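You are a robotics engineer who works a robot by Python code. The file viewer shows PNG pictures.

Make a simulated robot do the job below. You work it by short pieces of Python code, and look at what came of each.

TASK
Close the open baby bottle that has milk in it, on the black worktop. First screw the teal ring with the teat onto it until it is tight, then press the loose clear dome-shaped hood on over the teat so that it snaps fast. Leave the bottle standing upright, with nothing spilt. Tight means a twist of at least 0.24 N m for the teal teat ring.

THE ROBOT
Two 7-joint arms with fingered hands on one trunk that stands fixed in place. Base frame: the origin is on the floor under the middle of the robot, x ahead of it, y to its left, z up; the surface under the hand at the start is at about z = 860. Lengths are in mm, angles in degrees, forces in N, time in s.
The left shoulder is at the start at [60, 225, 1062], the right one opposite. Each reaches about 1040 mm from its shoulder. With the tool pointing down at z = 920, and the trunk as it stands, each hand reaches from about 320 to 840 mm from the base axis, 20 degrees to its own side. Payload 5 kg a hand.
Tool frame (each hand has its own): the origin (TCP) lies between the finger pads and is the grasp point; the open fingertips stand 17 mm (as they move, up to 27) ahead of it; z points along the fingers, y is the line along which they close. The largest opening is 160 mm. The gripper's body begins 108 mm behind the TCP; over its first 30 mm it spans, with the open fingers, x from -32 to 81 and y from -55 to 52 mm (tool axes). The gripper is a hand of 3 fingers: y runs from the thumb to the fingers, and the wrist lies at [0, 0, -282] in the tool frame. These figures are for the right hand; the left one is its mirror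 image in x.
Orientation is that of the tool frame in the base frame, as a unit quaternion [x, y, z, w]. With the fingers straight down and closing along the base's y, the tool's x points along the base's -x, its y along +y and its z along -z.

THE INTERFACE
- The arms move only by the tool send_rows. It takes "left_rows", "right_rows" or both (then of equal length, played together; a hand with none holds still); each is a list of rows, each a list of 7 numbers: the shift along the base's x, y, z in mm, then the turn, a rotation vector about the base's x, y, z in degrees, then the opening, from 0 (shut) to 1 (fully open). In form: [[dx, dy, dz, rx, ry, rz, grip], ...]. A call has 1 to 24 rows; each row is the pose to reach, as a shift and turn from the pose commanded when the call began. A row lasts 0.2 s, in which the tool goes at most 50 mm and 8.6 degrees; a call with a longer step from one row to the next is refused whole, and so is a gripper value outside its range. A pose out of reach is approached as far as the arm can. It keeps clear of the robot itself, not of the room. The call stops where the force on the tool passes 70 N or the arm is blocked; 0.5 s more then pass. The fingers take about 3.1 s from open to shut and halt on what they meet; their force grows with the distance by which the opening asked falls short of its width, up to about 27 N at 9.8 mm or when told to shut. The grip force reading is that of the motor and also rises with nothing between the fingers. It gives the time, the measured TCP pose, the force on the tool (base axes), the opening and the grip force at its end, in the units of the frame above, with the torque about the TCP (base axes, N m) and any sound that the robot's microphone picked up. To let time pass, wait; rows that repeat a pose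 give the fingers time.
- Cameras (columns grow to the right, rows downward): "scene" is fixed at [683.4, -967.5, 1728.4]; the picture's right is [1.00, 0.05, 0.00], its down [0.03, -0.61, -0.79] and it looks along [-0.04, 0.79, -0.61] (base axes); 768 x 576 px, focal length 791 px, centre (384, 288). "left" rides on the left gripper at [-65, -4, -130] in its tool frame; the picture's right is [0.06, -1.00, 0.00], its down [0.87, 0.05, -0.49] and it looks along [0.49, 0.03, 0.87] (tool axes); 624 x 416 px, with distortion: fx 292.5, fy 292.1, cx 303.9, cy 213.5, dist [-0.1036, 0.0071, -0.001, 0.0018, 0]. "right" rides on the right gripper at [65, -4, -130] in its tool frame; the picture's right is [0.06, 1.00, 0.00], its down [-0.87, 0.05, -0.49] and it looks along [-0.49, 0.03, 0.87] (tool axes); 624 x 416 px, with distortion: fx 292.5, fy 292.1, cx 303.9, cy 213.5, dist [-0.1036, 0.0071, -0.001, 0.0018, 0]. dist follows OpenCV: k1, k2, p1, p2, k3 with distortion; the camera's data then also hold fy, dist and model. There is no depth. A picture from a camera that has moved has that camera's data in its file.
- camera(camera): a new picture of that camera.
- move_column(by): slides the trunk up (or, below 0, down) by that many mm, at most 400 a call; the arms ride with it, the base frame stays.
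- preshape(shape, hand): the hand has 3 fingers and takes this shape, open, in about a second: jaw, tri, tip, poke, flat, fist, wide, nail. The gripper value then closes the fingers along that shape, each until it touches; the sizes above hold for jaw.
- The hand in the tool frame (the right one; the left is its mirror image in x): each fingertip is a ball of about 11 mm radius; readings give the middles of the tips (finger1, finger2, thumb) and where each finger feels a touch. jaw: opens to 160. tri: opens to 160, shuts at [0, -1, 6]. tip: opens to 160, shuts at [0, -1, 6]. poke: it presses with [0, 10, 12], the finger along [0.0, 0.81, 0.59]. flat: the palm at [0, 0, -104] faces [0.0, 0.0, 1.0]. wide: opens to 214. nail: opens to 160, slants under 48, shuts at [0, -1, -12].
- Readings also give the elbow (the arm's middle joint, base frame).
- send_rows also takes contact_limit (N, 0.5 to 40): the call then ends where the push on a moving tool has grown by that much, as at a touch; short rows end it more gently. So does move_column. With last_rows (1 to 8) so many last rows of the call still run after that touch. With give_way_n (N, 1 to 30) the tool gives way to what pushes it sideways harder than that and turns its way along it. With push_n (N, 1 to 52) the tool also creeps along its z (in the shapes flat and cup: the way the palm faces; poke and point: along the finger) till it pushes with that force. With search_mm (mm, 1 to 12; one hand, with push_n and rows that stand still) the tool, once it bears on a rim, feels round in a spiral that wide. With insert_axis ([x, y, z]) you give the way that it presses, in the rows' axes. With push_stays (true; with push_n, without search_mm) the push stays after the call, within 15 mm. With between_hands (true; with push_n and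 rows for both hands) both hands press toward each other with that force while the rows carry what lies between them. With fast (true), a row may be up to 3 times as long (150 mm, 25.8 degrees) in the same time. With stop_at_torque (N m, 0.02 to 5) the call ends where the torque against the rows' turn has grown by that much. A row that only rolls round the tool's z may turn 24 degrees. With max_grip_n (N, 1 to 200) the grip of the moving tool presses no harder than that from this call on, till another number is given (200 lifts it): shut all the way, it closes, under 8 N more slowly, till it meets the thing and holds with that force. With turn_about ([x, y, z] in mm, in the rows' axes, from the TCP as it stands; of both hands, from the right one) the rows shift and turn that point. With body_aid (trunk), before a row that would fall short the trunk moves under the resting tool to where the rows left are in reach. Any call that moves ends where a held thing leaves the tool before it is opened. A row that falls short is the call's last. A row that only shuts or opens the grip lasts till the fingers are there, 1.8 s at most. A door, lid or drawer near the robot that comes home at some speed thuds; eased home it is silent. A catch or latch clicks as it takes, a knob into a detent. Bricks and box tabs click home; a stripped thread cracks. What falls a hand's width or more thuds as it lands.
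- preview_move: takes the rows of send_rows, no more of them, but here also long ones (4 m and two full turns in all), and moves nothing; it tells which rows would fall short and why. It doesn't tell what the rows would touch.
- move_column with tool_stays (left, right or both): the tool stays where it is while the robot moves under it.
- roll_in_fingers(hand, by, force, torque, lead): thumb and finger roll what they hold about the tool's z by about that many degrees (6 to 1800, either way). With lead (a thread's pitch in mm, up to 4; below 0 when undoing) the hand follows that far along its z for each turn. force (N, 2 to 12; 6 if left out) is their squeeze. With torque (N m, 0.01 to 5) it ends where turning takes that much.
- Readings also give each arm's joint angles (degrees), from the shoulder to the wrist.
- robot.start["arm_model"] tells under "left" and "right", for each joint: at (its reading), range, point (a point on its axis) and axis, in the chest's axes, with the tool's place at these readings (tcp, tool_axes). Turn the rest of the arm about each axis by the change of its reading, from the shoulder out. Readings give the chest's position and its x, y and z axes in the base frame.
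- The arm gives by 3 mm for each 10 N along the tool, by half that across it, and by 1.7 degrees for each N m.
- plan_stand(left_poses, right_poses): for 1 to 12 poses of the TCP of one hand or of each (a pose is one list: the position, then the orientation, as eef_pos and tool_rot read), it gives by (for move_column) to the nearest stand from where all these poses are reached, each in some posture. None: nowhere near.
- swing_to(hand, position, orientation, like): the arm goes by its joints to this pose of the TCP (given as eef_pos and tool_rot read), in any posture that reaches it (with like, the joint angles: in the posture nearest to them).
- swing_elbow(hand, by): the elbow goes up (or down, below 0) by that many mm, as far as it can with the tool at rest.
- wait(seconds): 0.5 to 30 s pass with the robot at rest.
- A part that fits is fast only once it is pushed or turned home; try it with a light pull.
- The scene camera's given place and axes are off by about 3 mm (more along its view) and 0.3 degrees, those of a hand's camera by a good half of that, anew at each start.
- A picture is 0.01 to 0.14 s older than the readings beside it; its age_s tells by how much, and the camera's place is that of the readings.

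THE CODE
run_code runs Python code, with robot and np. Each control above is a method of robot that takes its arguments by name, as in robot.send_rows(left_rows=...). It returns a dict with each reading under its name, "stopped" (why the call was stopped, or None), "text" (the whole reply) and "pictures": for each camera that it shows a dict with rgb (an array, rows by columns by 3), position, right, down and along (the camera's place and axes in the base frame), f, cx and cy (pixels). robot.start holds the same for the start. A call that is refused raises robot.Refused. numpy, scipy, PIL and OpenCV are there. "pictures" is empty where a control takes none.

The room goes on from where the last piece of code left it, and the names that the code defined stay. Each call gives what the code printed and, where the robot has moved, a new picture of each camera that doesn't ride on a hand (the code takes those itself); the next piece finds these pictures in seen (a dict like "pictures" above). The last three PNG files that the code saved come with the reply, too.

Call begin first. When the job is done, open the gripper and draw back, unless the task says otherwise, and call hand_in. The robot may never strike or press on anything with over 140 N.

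Request:
begin()

```text
The code runs in /workdir/runs/start0.
t: 0.0
left_eef_pos: [640.5, 175.5, 1098.8]
left_tool_rot: [0.0, 1.0, 0.0, 0.0]
left_force: [1.4, -0.8, 0.1]
left_torque: [0.01, 0.0, 0.0]
left_opening: 159.7
left_gripper_force: 0.1
left_shape: jaw
left_fingertips: [[-14.7, 90.7, 5.6], [15.3, 90.8, 6.1], [-0.7, -92.2, 5.0]]
left_joint angles: [-19.0, 32.3, -6.7, 69.9, -46.8, 99.8, 75.1]
left_elbow: [297.7, 264.0, 1389.0]
right_eef_pos: [558.8, -340.2, 1151.3]
right_tool_rot: [0.0, 1.0, 0.0, -0.001]
right_force: [-0.9, 0.3, -0.4]
right_torque: [-0.01, 0.02, -0.04]
right_opening: 160.1
right_gripper_force: 0.0
right_shape: jaw
right_fingertips: [[15.3, 90.1, 6.9], [-14.7, 89.8, 7.7], [-0.2, -91.5, 5.1]]
right_joint angles: [-5.8, 15.2, -4.7, 79.3, -51.5, 104.1, -120.0]
right_elbow: [205.4, -344.8, 1419.7]
trunk travel left (down, up): [-450.0, 140.0]
chest position: [0.1, 0.2, 1062.7]
chest axes: [[1.0, -0.0002, -0.0001], [0.0002, 1.0, 0.0], [0.0001, 0.0, 1.0]]
at 0 s; pictures: scene
```

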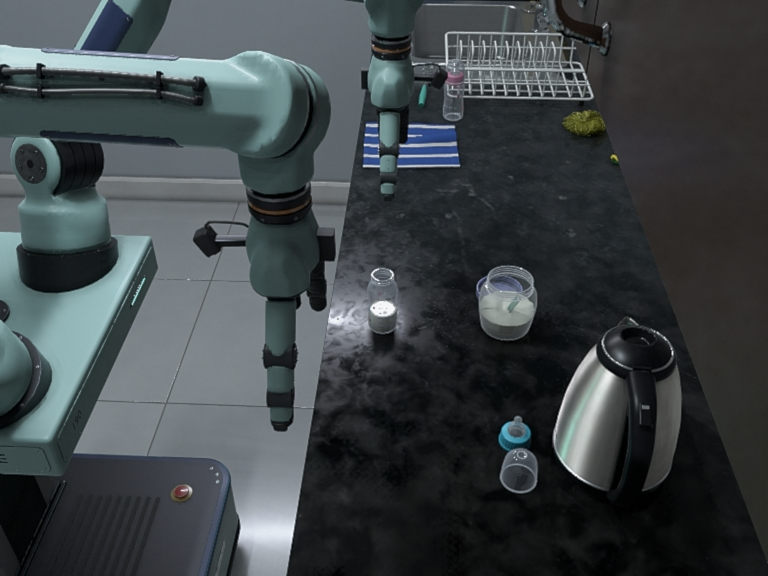

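```python
import numpy as np, cv2, json
from PIL import Image
print({k:(v if k!='pictures' else list(v.keys())) for k,v in robot.start.items()})
pics={}
for c in ['scene','left','right']:
    r=robot.camera(camera=c)
    p=r['pictures'][c]; pics[c]=p
    print(c,{k:v for k,v in p.items() if k!='rgb'})
Image.fromarray(pics['left']['rgb']).resize((1248,832),Image.LANCZOS).save('l.png')
Image.fromarray(pics['right']['rgb']).resize((1248,832),Image.LANCZOS).save('r.png')
Image.fromarray(pics['scene']['rgb'][240:520,330:610]).resize((1120,1120),Image.LANCZOS).save('s.png')
```

```text
{'stopped': None, 'text': 't: 0.0\nleft_eef_pos: [640.5, 175.5, 1098.8]\nleft_tool_rot: [0.0, 1.0, 0.0, 0.0]\nleft_force: [1.4, -0.8, 0.1]\nleft_torque: [0.01, 0.0, 0.0]\nleft_opening: 159.7\nleft_gripper_force: 0.1\nleft_shape: jaw\nleft_fingertips: [[-14.7, 90.7, 5.6], [15.3, 90.8, 6.1], [-0.7, -92.2, 5.0]]\nleft_joint angles: [-19.0, 32.3, -6.7, 69.9, -46.8, 99.8, 75.1]\nleft_elbow: [297.7, 264.0, 1389.0]\nright_eef_pos: [558.8, -340.2, 1151.3]\nright_tool_rot: [0.0, 1.0, 0.0, -0.001]\nright_force: [-0.9, 0.3, -0.4]\nright_torque: [-0.01, 0.02, -0.04]\nright_opening: 160.1\nright_gripper_force: 0.0\nright_shape: jaw\nright_fingertips: [[15.3, 90.1, 6.9], [-14.7, 89.8, 7.7], [-0.2, -91.5, 5.1]]\nright_joint angles: [-5.8, 15.2, -4.7, 79.3, -51.5, 104.1, -120.0]\nright_elbow: [205.4, -344.8, 1419.7]\ntrunk travel left (down, up): [-450.0, 140.0]\nchest position: [0.1, 0.2, 1062.7]\nchest axes: [[1.0, -0.0002, -0.0001], [0.0002, 1.0, 0.0], [0.0001, 0.0, 1.0]]', 't': 0.0, 'left_eef_pos': [640.5, 175.5, 1098.8], 'left_tool_rot': [0.0, 1.0, 0.0, 0.0], 'left_force': [1.4, -0.8, 0.1], 'left_torque': [0.01, 0.0, 0.0], 'left_opening': 159.7, 'left_gripper_force': 0.1, 'left_shape': 'jaw', 'left_fingertips':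 [[-14.7, 90.7, 5.6], [15.3, 90.8, 6.1], [-0.7, -92.2, 5.0]], 'left_joint angles': [-19.0, 32.3, -6.7, 69.9, -46.8, 99.8, 75.1], 'left_elbow': [297.7, 264.0, 1389.0], 'right_eef_pos': [558.8, -340.2, 1151.3], 'right_tool_rot': [0.0, 1.0, 0.0, -0.001], 'right_force': [-0.9, 0.3, -0.4], 'right_torque': [-0.01, 0.02, -0.04], 'right_opening': 160.1, 'right_gripper_force': 0.0, 'right_shape': 'jaw', 'right_fingertips': [[15.3, 90.1, 6.9], [-14.7, 89.8, 7.7], [-0.2, -91.5, 5.1]], 'right_joint angles': [-5.8, 15.2, -4.7, 79.3, -51.5, 104.1, -120.0], 'right_elbow': [205.4, -344.8, 1419.7], 'trunk travel left (down, up)': [-450.0, 140.0], 'chest position': [0.1, 0.2, 1062.7], 'chest axes': [[1.0, -0.0002, -0.0001], [0.0002, 1.0, 0.0], [0.0001, 0.0, 1.0]], 'pictures': ['scene', 'right', 'left'], 'arm_model': {'left': {'at': [-18.97, 32.28, -6.73, 69.88, -46.77, 99.82, 75.07], 'range': [[-129.0, 129.0], [-84.0, 118.0], [-147.0, 147.0], [2.0, 147.0], [-164.0, 164.0], [-164.0, 164.0], [-172.0, 172.0]], 'point': [[59.9, 166.3, -160.3], [59.9, 224.9, 0.1], [120.8, 240.1, 103.0], [295.1, 262.8, 325.8], [410.4, 241.3, 349.1], [639.9, 176.4, 319.8], [639.9, 176.4, 249.8]], 'axis': [[-0.0001, 0.3429, 0.9394], [0.3251, 0.8883, -0.3243], [-0.505, -0.1268, -0.8538], [0.2292, 0.9339, -0.2743], [-0.9551, 0.2702, 0.1219], [-0.2231, 0.8368, 0.5001], [-0.0003, 0.0, 1.0]], 'slides': [False, False, False, False, False, False, False], 'tcp': [640.0, 176.4, 38.1], 'tool_axes': [[-1.0, 0.0001, -0.0003], [0.0001, 1.0, 0.0], [0.0003, 0.0, -1.0]]}, 'right': {'at': [-5.83, 15.24, -4.72, 79.33, -51.53, 104.12, -120.02], 'range': [[-129.0, 129.0], [-84.0, 118.0], [-147.0, 147.0], [2.0, 147.0], [-164.0, 164.0], [-164.0, 164.0], [-172.0, 172.0]], 'point': [[59.9, -166.2, -160.3], [59.9, -224.8, 0.1], [91.4, -261.6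, 110.4], [202.5, -343.5, 358.5], [318.2, -350.7, 387.6], [557.7, -339.7, 371.5], [557.7, -339.7, 301.5]], 'axis': [[0.0001, 0.3429, -0.9394], [-0.1015, 0.9345, 0.3411], [0.2615, -0.3057, 0.9155], [-0.0221, 0.9464, 0.3224], [0.9967, 0.0461, -0.067], [0.4335, 0.7497, -0.5], [0.0002, 0.0001, -1.0]], 'slides': [False, False, False, False, False, False, False], 'tcp': [557.8, -339.6, 89.8], 'tool_axes': [[-1.0, 0.0002, -0.0002], [0.0003, 1.0, 0.0001], [0.0002, 0.0001, -1.0]]}}}
scene {'position': array([ 683.4, -967.5, 1728.4]), 'right': array([0.9986, 0.0534, 0.    ]), 'down': array([ 0.0328, -0.6141, -0.7885]), 'along': array([-0.0421,  0.7874, -0.615 ]), 'f': 791.3, 'cx': 384.0, 'cy': 288.0, 'age_s': 0.056}
left {'position': array([ 705.8,  172.8, 1228.4]), 'right': array([-6.370e-02, -9.979e-01, -6.000e-04]), 'down': array([-0.8691,  0.0552,  0.4916]), 'along': array([-0.4906,  0.0318, -0.8708]), 'f': 292.5, 'cx': 303.9, 'cy': 213.5, 'fy': 292.1, 'dist': array([-0.1036,  0.0071, -0.001 ,  0.0018,  0.    ]), 'model': 'radial', 'age_s': 0.03}
right {'position': array([ 493.5, -344.5, 1282.3]), 'right': array([-6.240e-02,  9.981e-01,  6.000e-04]), 'down': array([0.8697, 0.0541, 0.4906]), 'along': array([ 0.4896,  0.0312, -0.8714]), 'f': 292.5, 'cx': 303.9, 'cy': 213.5, 'fy': 292.1, 'dist': array([-0.1036,  0.0071, -0.001 ,  0.0018,  0.    ]), 'model': 'radial', 'age_s': 0.044}
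at 0 s; pictures: l.png, r.png, s.png
```

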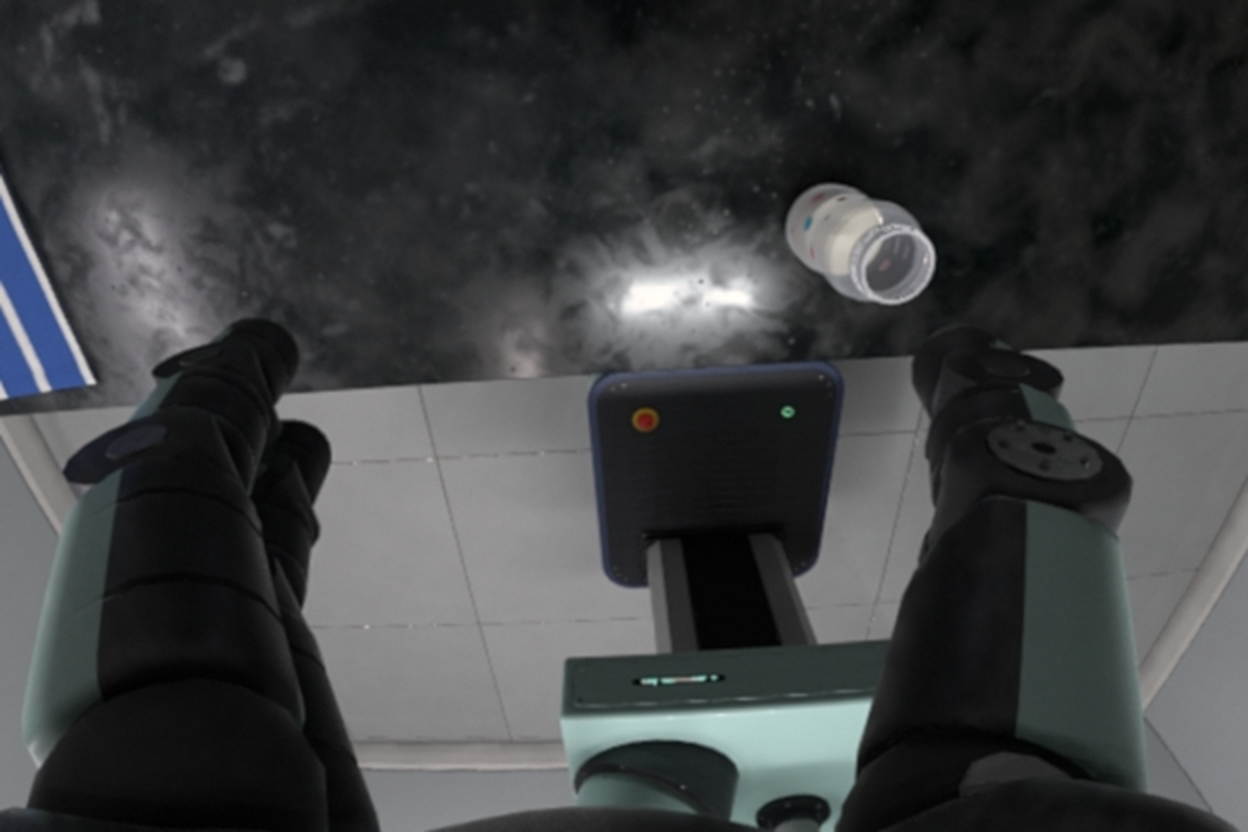

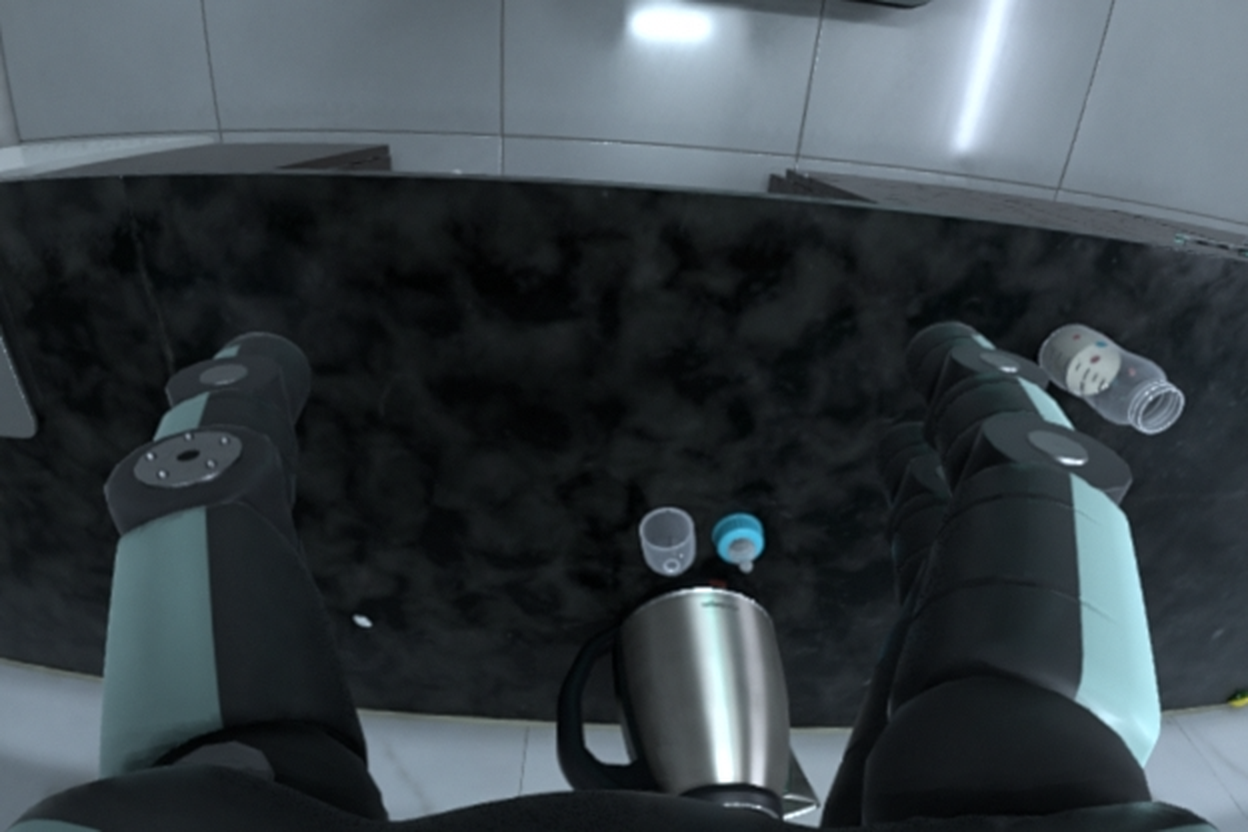

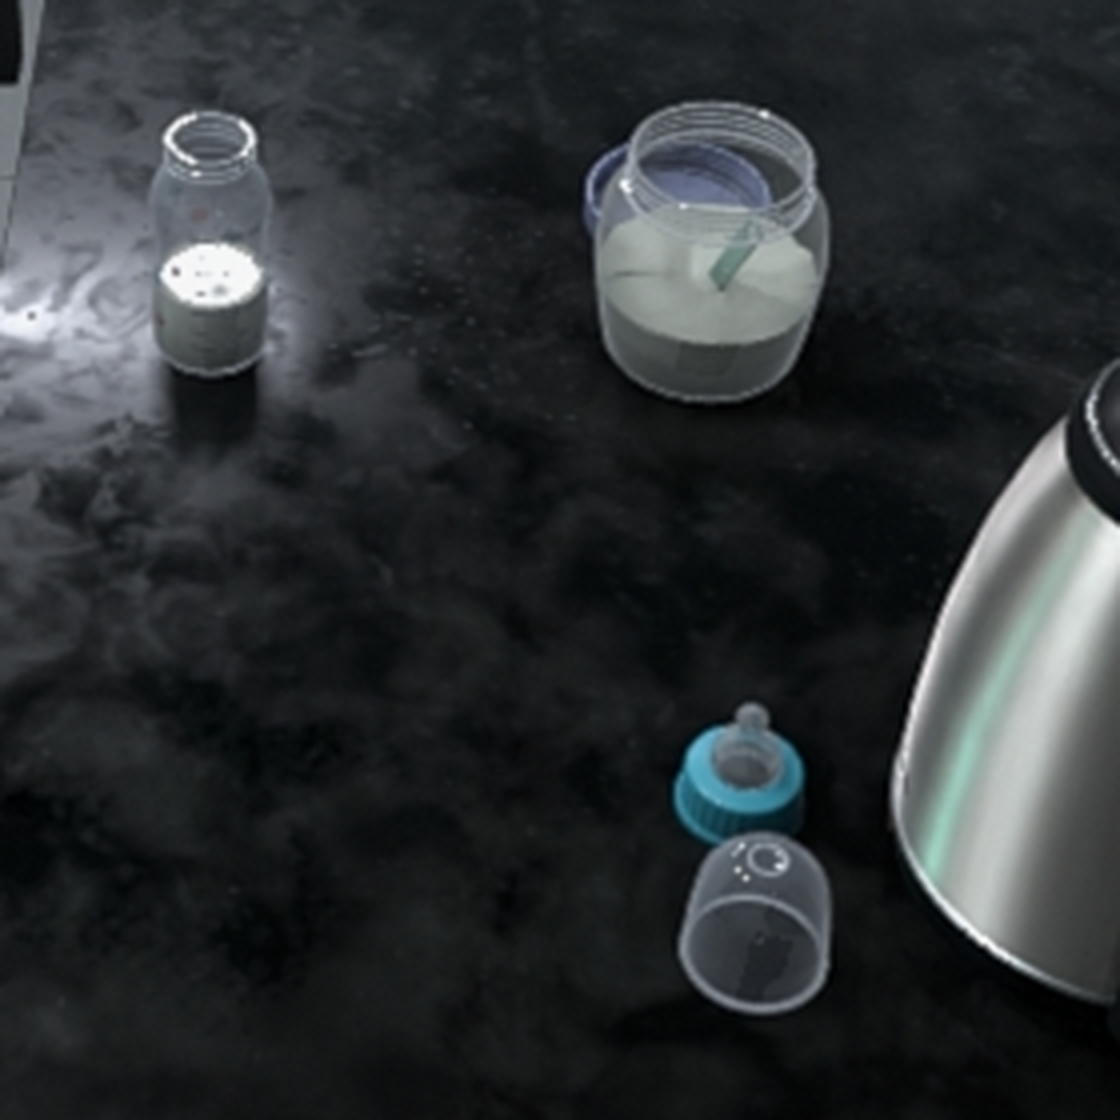

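```python
from scipy.spatial.transform import Rotation as Rot
from scipy.optimize import least_squares
def Kd(p):
    K=np.array([[p['f'],0,p['cx']],[0,p.get('fy',p['f']),p['cy']],[0,0,1.]])
    d=np.array(p.get('dist',np.zeros(5)),float)
    return K,d
def Rc(p): return np.array([p['right'],p['down'],p['along']])
def ray(p,u,v):
    K,d=Kd(p)
    n=cv2.undistortPointsIter(np.array([[[u,v]]],float),K,d,None,None,(3,100,1e-9))[0,0]
    r=Rc(p).T@np.array([n[0],n[1],1.]); return np.array(p['position'],float),r/np.linalg.norm(r)
def proj(p,X):
    X=np.atleast_2d(np.array(X,float)); K,d=Kd(p)
    Y=(X-p['position'])@Rc(p).T
    return cv2.projectPoints(Y,np.zeros(3),np.zeros(3),K,d)[0][:,0]
def onz(p,u,v,z):
    o,r=ray(p,u,v); return o+r*(z-o[2])/r[2]
def tri(obs):
    A=np.zeros((3,3));b=np.zeros(3)
    rs=[ray(*o) for o in obs]
    for o,r in rs:
        M=np.eye(3)-np.outer(r,r);A+=M;b+=M@o
    X=np.linalg.solve(A,b)
    return X,[round(float(np.linalg.norm(np.cross(X-o,r))),1) for o,r in rs]
np.set_printoptions(precision=2,suppress=True)
S,L,R_=pics['scene'],pics['left'],pics['right']
print('mouth',tri([(S,330+210/4,240+139/4),(L,893/2,264/2),(R_,1157/2,408/2)]))
print('base',tri([(S,330+211/4,240+338/4),(L,828/2,226/2),(R_,1072/2,356/2)]))
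print('teat tip',tri([(S,330+752/4,240+716/4),(R_,746/2,567/2)]))
print('hood top',tri([(S,330+768/4,240+859/4),(R_,673/2,566/2)]))
print('hood base',tri([(S,330+755/4,240+953/4),(R_,667/2,531/2)]))
print('ring base', onz(S,330+738/4,240+797/4,860))
print('jar', onz(S,330+706/4,240+333/4,860))
print('kettle', onz(S,612,450,860), onz(S,553,440,870), onz(S,636,345,1080))
for uv in [(287,575),(327,330),(362,120),(767,560),(620,165)]: print(onz(S,*uv,860))
```

```text
mouth (array([632.26,  43.76, 962.52]), [5.9, 2.2, 4.4])
base (array([632.55,  42.13, 865.48]), [5.8, 1.3, 5.1])
teat tip (array([ 828.76, -206.71,  913.32]), [1.0, 1.0])
hood top (array([ 829.49, -269.49,  913.71]), [1.8, 1.8])
hood base (array([ 830.23, -270.45,  866.68]), [2.0, 2.0])
ring base [ 829.54 -197.64  860.  ]
jar [835.61  58.77 860.  ]
kettle [ 965.64 -210.23  860.  ] [ 882.16 -204.99  870.  ] [ 951.99 -233.81 1080.  ]
[ 536.3  -429.56  860.  ]
[534.94  25.32 860.  ]
[534.34 810.25 860.  ]
[1126.9  -377.33  860.  ]
[1125.38  617.48  860.  ]
at 0 s; pictures: none, as the robot has not moved
```

```python
st=dict(robot.start)
grip={'left':1.0,'right':1.0}
def upd(r):
    for k,v in r.items():
        if k!='pictures': st[k]=v
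    return r
def P(h): return np.array(st[h+'_eef_pos'],float)
def Q(h): return Rot.from_quat(st[h+'_tool_rot'])
def show(r,h=None):
    for ln in r['text'].split('\n'):
        if ln.startswith('chest') or ln.startswith('trunk'): continue
        if h and ln.startswith(('left' if h=='right' else 'right')+'_'): continue
        print(ln)
def mkrows(h,pos=None,rot=None,g=None,step=35.,astep=7.,n=None):
    dp=np.zeros(3) if pos is None else np.array(pos,float)-P(h)
    dr=np.zeros(3) if rot is None else (rot*Q(h).inv()).as_rotvec(degrees=True)
    if n is None: n=int(max(1,np.ceil(np.linalg.norm(dp)/step),np.ceil(np.linalg.norm(dr)/astep)))
    g=grip[h] if g is None else g
    return [list(map(float,np.r_[dp*(i+1)/n,dr*(i+1)/n,g])) for i in range(n)]
def send(h,rows,**kw):
    r=robot.send_rows(**{h+'_rows':rows},**kw); upd(r); grip[h]=rows[-1][6]
    if r['stopped']: print('STOPPED',r['stopped'])
    return r
def move(h,pos=None,rot=None,g=None,step=35.,astep=7.,**kw):
    rows=mkrows(h,pos,rot,g,step,astep)
    assert len(rows)<=24,len(rows)
    return send(h,rows,**kw)
def cam(c):
    return robot.camera(camera=c)['pictures'][c]
def crop(p,X,half=40,scale=10,name=None,marks=None,gamma=1.0):
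    u,v=proj(p,X)[0]; u0=int(round(u))-half; v0=int(round(v))-half
    im=Image.fromarray(p['rgb']).crop((u0,v0,u0+2*half,v0+2*half)).resize((2*half*scale,)*2,Image.BICUBIC)
    a=np.array(im)
    if gamma!=1: a=(255*(a/255.)**gamma).astype(np.uint8)
    if marks is not None:
        for M in marks:
            for q in proj(p,M):
                cv2.circle(a,(int((q[0]-u0+.5)*scale),int((q[1]-v0+.5)*scale)),1,(255,0,0),-1)
    if name: Image.fromarray(a).save(name)
    print(name,'origin',u0,v0,'scale',scale)
    return a
def circ(c,r,n=48):
    t=np.linspace(0,2*np.pi,n,endpoint=False)
    return np.c_[c[0]+r*np.cos(t),c[1]+r*np.sin(t),np.full(n,c[2])]
DOWN=Rot.from_quat([0,1,0,0])
def yaw(a): return Rot.from_euler('z',a,degrees=True)*DOWN
r=move('right',[745,-238,1120],DOWN)
r=move('right',[745,-238,960],DOWN,step=25)
show(r,'right')
A1=cam('right')
Image.fromarray(A1['rgb']).resize((1248,832),Image.LANCZOS).save('r.png')
crop(A1,[829,-238,880],half=90,scale=6,name='c.png');
```

```text
t: 4.3
right_eef_pos: [745.3, -237.2, 958.8]
right_tool_rot: [0.001, 1.0, 0.0, -0.002]
right_force: [-0.2, 0.1, -0.5]
right_torque: [0.05, -0.02, -0.01]
right_opening: 160.2
right_gripper_force: 0.0
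right_shape: jaw
right_fingertips: [[15.3, 88.9, 5.5], [-15.3, 89.6, 5.4], [-0.2, -91.5, 5.1]]
right_joint angles: [-5.6, 50.7, -3.2, 54.0, -45.5, 92.3, -109.6]
right_elbow: [394.8, -273.4, 1282.2]
right joints allow a turn about the tool's z of: [360.0, -70.0]
c.png origin 208 153 scale 6
at 4 s; pictures: scene, r.png, c.png
```

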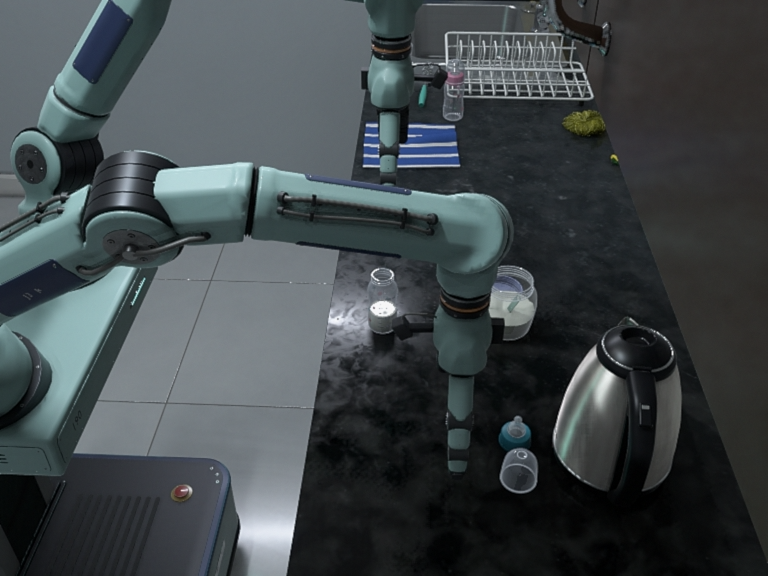

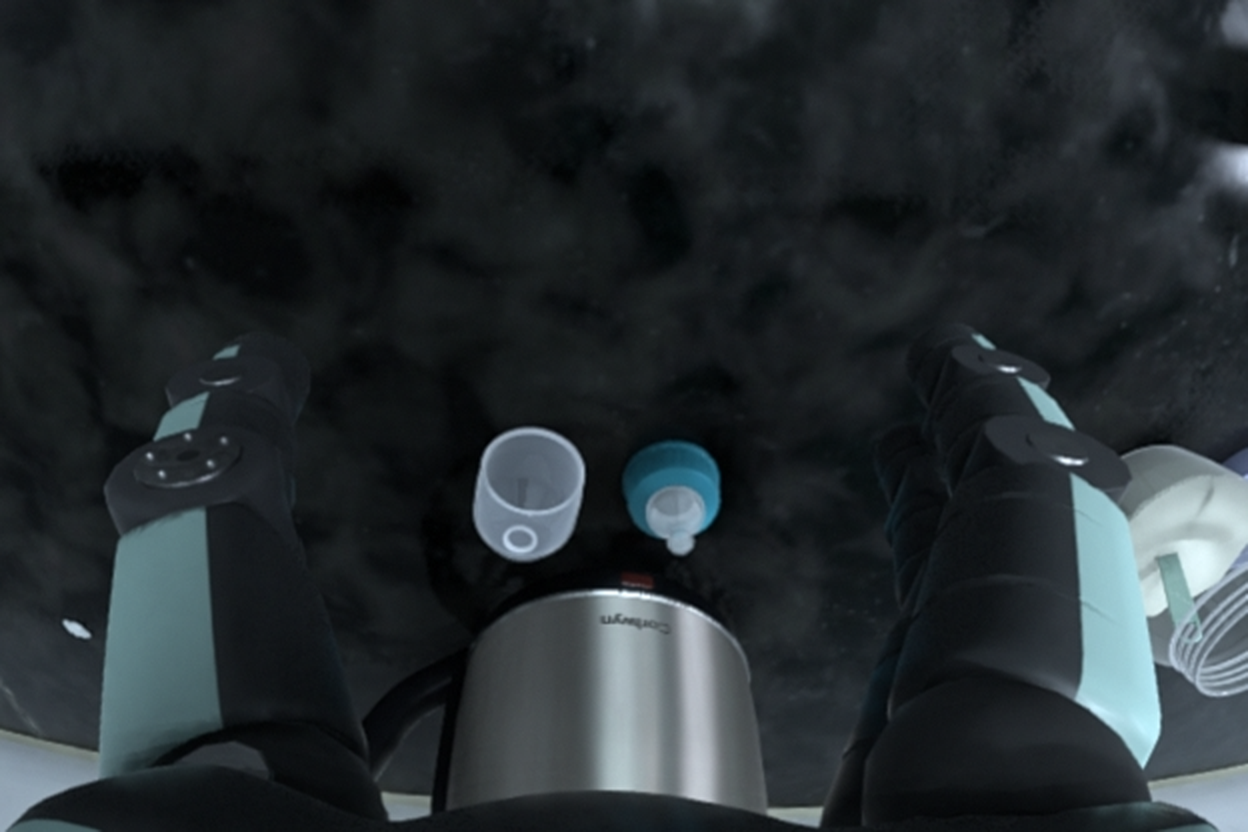

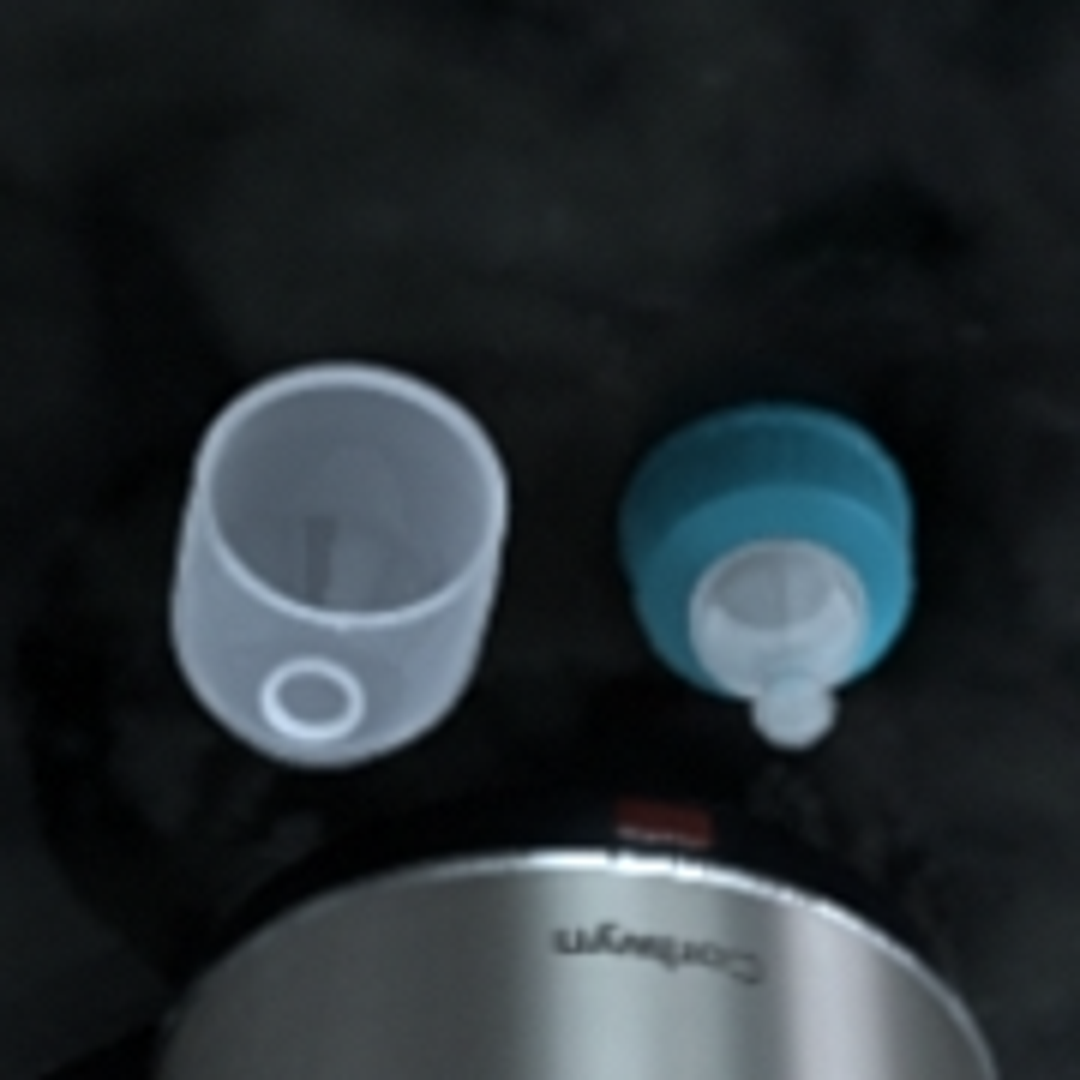

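```python
Rt=Rot.from_euler('y',-32,degrees=True)*DOWN
print(Rt.as_matrix())
r=move('right',[775,-238,915],Rt,step=15,astep=5)
show(r,'right')
A2=cam('right')
Image.fromarray(A2['rgb']).resize((1248,832),Image.LANCZOS).save('r.png')
crop(A2,[829,-238,885],half=100,scale=6,name='c.png');
```

```text
[[-0.85  0.    0.53]
 [ 0.    1.    0.  ]
 [-0.53  0.   -0.85]]
t: 6.1
right_eef_pos: [776.1, -235.4, 915.8]
right_tool_rot: [-0.001, 0.96, 0.001, 0.279]
right_force: [0.4, -0.4, 0.6]
right_torque: [0.01, -0.03, 0.02]
right_opening: 160.2
right_gripper_force: 0.1
right_shape: jaw
right_fingertips: [[15.3, 88.9, 5.5], [-15.3, 89.6, 5.4], [-0.2, -91.5, 5.1]]
right_joint angles: [-8.4, 37.6, -9.2, 94.3, -45.7, 23.0, -64.7]
right_elbow: [330.4, -294.0, 1349.3]
right joints allow a turn about the tool's z of: [330.0, -120.0]
c.png origin 199 100 scale 6
at 6 s; pictures: scene, r.png, c.png
```

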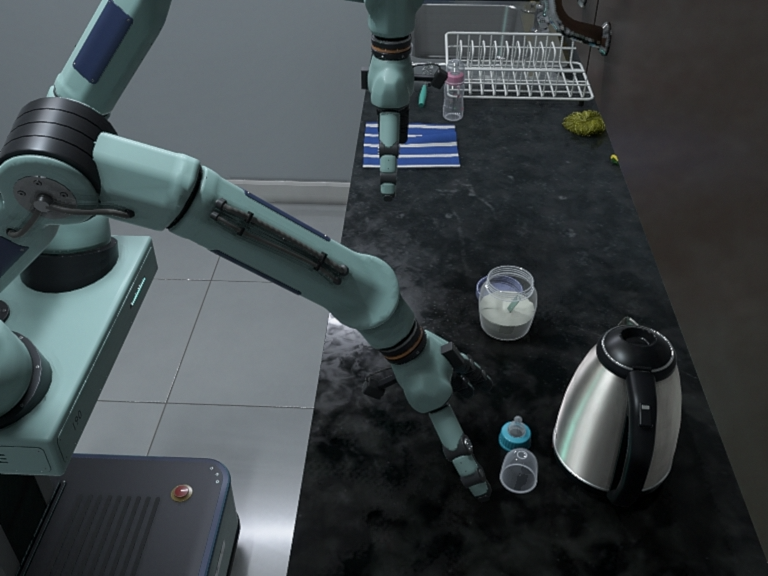

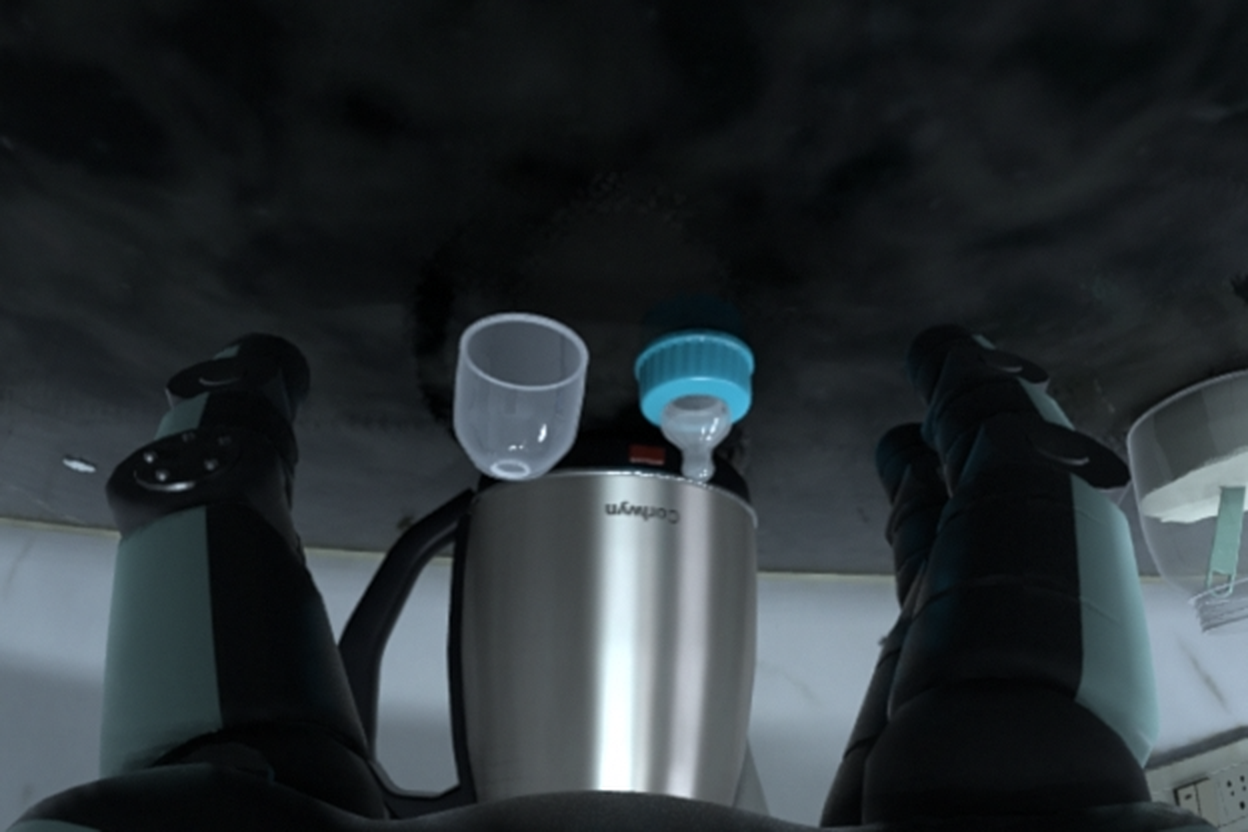

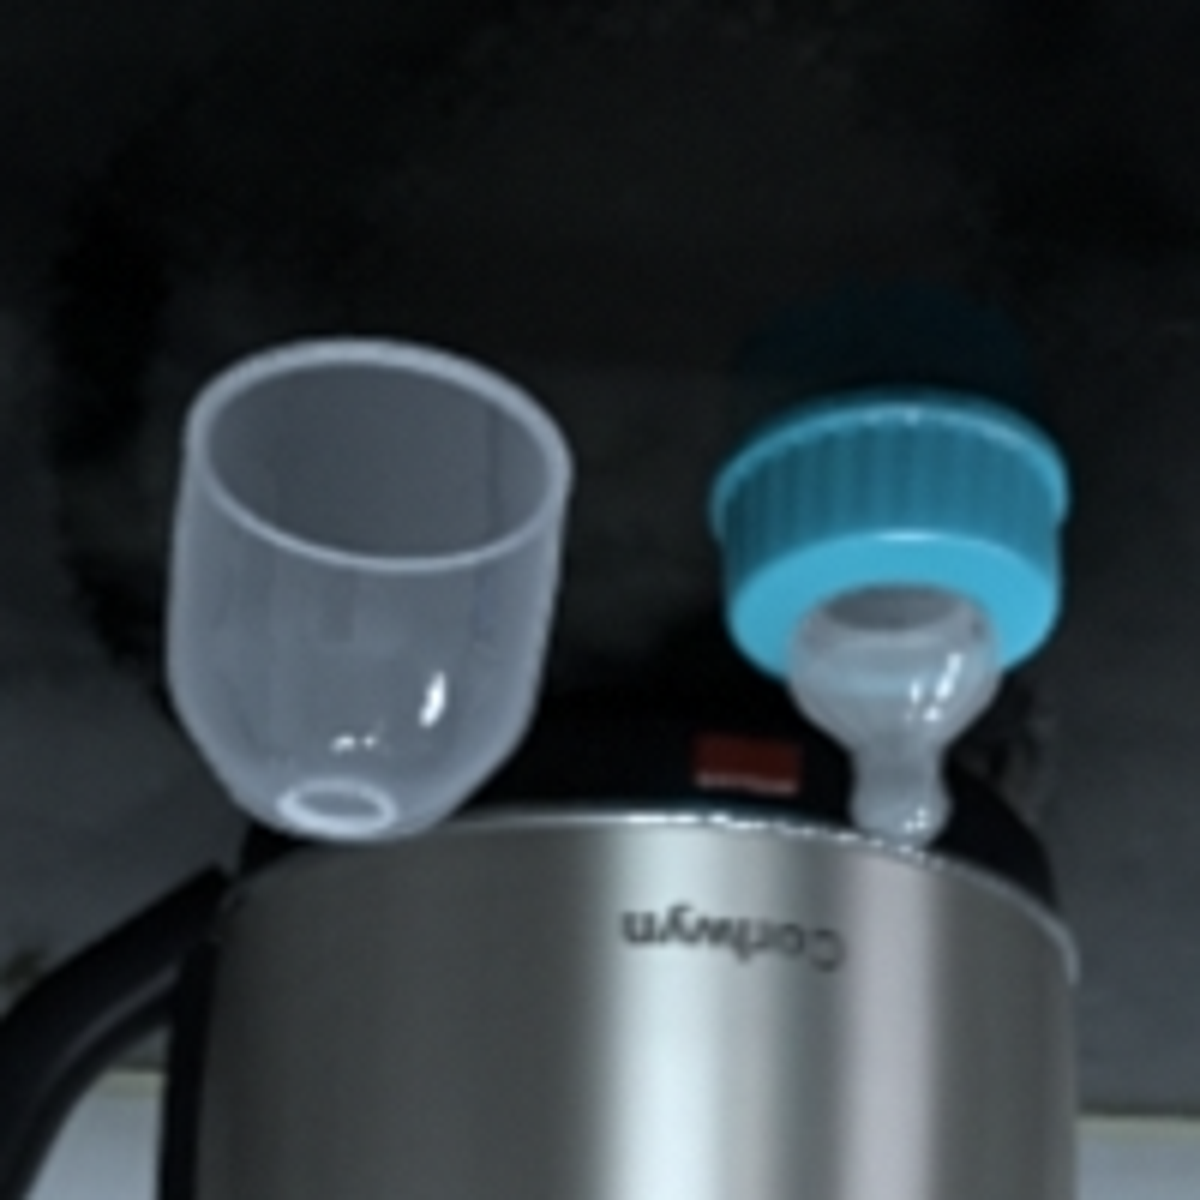

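```python
def px(o,s,pts): return [(o[0]+x/s-.5,o[1]+y/s-.5) for x,y in pts]
def fitcirc(obs,x0,fixz=None):
    def res(x):
        z=x[2] if fixz is None else fixz
        out=[]
        for p,pts in obs:
            C=proj(p,circ([x[0],x[1],z],x[3],720))
            for q in pts: out.append(np.min(np.linalg.norm(C-q,axis=1)))
        return out
    def res2(x):
        z=x[2] if fixz is None else fixz
        out=[]
        for p,pts in obs:
            for q in pts:
                X=onz(p,q[0],q[1],z); out.append(np.hypot(X[0]-x[0],X[1]-x[1])-x[3])
        return out
    s=least_squares(res2,x0); return s.x,np.array(res(s.x))
o1=(208,153);o2=(199,100)
hb=[(A1,px(o1,6,[(340,363),(508,505),(345,630),(195,480),(450,402),(240,398),(240,585),(460,592)])),
    (A2,px(o2,6,[(355,338),(572,470),(400,574),(186,440),(490,375),(250,362),(260,535),(520,545)]))]
print('hood base',fitcirc(hb,[830,-270,862,23]))
ht=[(A1,px(o1,6,[(312,657),(364,700),(314,742),(261,700)])),(A2,px(o2,6,[(335,778),(397,808),(338,832),(277,803)]))]
print('hood top',fitcirc(ht,[830,-270,912,7]))
rt=[(A1,px(o1,6,[(775,484),(912,590),(636,595),(690,680),(870,672),(680,520),(870,520)])),(A2,px(o2,6,[(895,532),(1060,605),(727,615),(780,675),(1010,665),(790,555),(1000,552)]))]
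print('ring top',fitcirc(rt,[830,-205,880,20]))
rb=[(A1,px(o1,6,[(775,402),(620,530),(913,520),(670,440),(870,437)])),(A2,px(o2,6,[(895,390),(711,510),(1070,495),(780,422),(1010,420)]))]
print('ring base',fitcirc(rb,[830,-205,862,21]))
print('teat',tri([(A1,*px(o1,6,[(794,712)])[0]),(A2,*px(o2,6,[(902,808)])[0])]))
print('switch',tri([(A1,*px(o1,6,[(664,822)])[0]),(A2,*px(o2,6,[(748,762)])[0])]))
print('logo',tri([(A1,*px(o1,6,[(660,953)])[0]),(A2,*px(o2,6,[(735,938)])[0])]))
kb=[(A1,px(o1,6,[(580,850),(800,897),(380,880),(230,975),(950,1010)])),(A2,px(o2,6,[(640,818),(850,836),(440,828),(240,890),(1060,935)]))]
print('kettle rim',fitcirc(kb,[960,-210,880,75]))
```

```text
hood base (array([ 835.15, -268.1 ,  863.19,   24.93]), array([0.44, 0.55, 0.35, 0.14, 0.43, 0.17, 0.36, 1.1 , 0.81, 0.45, 0.64,
       1.29, 0.34, 0.68, 0.29, 0.1 ]))
hood top (array([ 835.62, -268.06,  910.34,    7.29]), array([0.27, 0.8 , 0.07, 0.07, 0.24, 0.01, 0.29, 0.81]))
ring top (array([ 836.64, -202.53,  880.86,   20.27]), array([0.47, 0.05, 1.1 , 0.21, 0.42, 0.59, 1.12, 0.1 , 1.17, 0.26, 0.63,
       0.07, 0.45, 0.41]))
ring base (array([ 835.21, -202.48,  864.26,   22.92]), array([0.3 , 0.56, 0.12, 0.07, 0.51, 0.69, 0.58, 0.62, 0.53, 0.52]))
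teat (array([ 836.9 , -202.17,  906.31]), [0.5, 0.5])
switch (array([ 886.5 , -214.78,  877.33]), [0.4, 0.4])
logo (array([ 887.31, -216.49,  905.12]), [0.4, 0.4])
kettle rim (array([ 960.95, -225.85,  888.05,   76.96]), array([0.74, 0.24, 0.48, 1.29, 1.04, 0.47, 0.47, 0.36, 1.04, 0.63]))
at 6 s; pictures: none, as the robot has not moved
```

```python
r=move('right',[730,-238,980],DOWN,step=20,astep=5)
r=move('right',[730,-238,980],yaw(-60),g=0.35)
r=send('right',[[0,0,0,0,0,0,0.35]]*3)
show(r,'right')
p=cam('scene'); a=crop(p,[730,-238,1060],half=110,scale=4)
p=cam('right'); Image.fromarray(p['rgb']).resize((1248,832),Image.LANCZOS).save('r.png')
r=upd(robot.preshape(shape='tri',hand='right'))
r=send('right',[[0,0,0,0,0,0,0.35]]*3)
show(r,'right')
p=cam('scene'); b=crop(p,[730,-238,1060],half=110,scale=4)
Image.fromarray(np.hstack([a,b])).save('s.png')
p=cam('right'); Image.fromarray(p['rgb']).resize((1248,832),Image.LANCZOS).save('r2.png')
```

```text
t: 11.0
right_eef_pos: [731.0, -235.9, 979.9]
right_tool_rot: [0.5, 0.866, -0.002, -0.001]
right_force: [-0.5, -0.4, 0.8]
right_mean force: [-0.04, -0.22, 0.15]
right_torque: [0.02, 0.01, 0.03]
right_opening: 56.7
right_gripper_force: 0.1
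right_shape: jaw
right_fingertips: [[15.5, 38.1, 5.8], [-15.0, 37.8, 5.6], [0.7, -40.5, 5.6]]
right_joint angles: [-10.8, 47.7, -12.7, 57.6, -38.2, 91.5, -52.4]
right_elbow: [378.0, -256.3, 1305.4]
right joints allow a turn about the tool's z of: [300.0, -130.0]
None origin 343 243 scale 4
t: 14.7
right_eef_pos: [731.0, -235.9, 979.9]
right_tool_rot: [0.5, 0.866, -0.002, -0.001]
right_force: [-0.4, 0.3, -1.0]
right_mean force: [0.06, 0.09, -0.12]
right_torque: [-0.01, 0.03, 0.01]
right_opening: 54.7
right_gripper_force: 0.1
right_shape: tri
right_fingertips: [[14.7, 37.0, 6.0], [-15.1, 38.3, 5.6], [-0.9, -41.1, 5.5]]
right_joint angles: [-10.8, 47.7, -12.7, 57.6, -38.2, 91.5, -52.4]
right_elbow: [378.0, -256.3, 1305.4]
right joints allow a turn about the tool's z of: [300.0, -130.0]
None origin 343 243 scale 4
at 15 s; pictures: scene, r.png, s.png, r2.png
```

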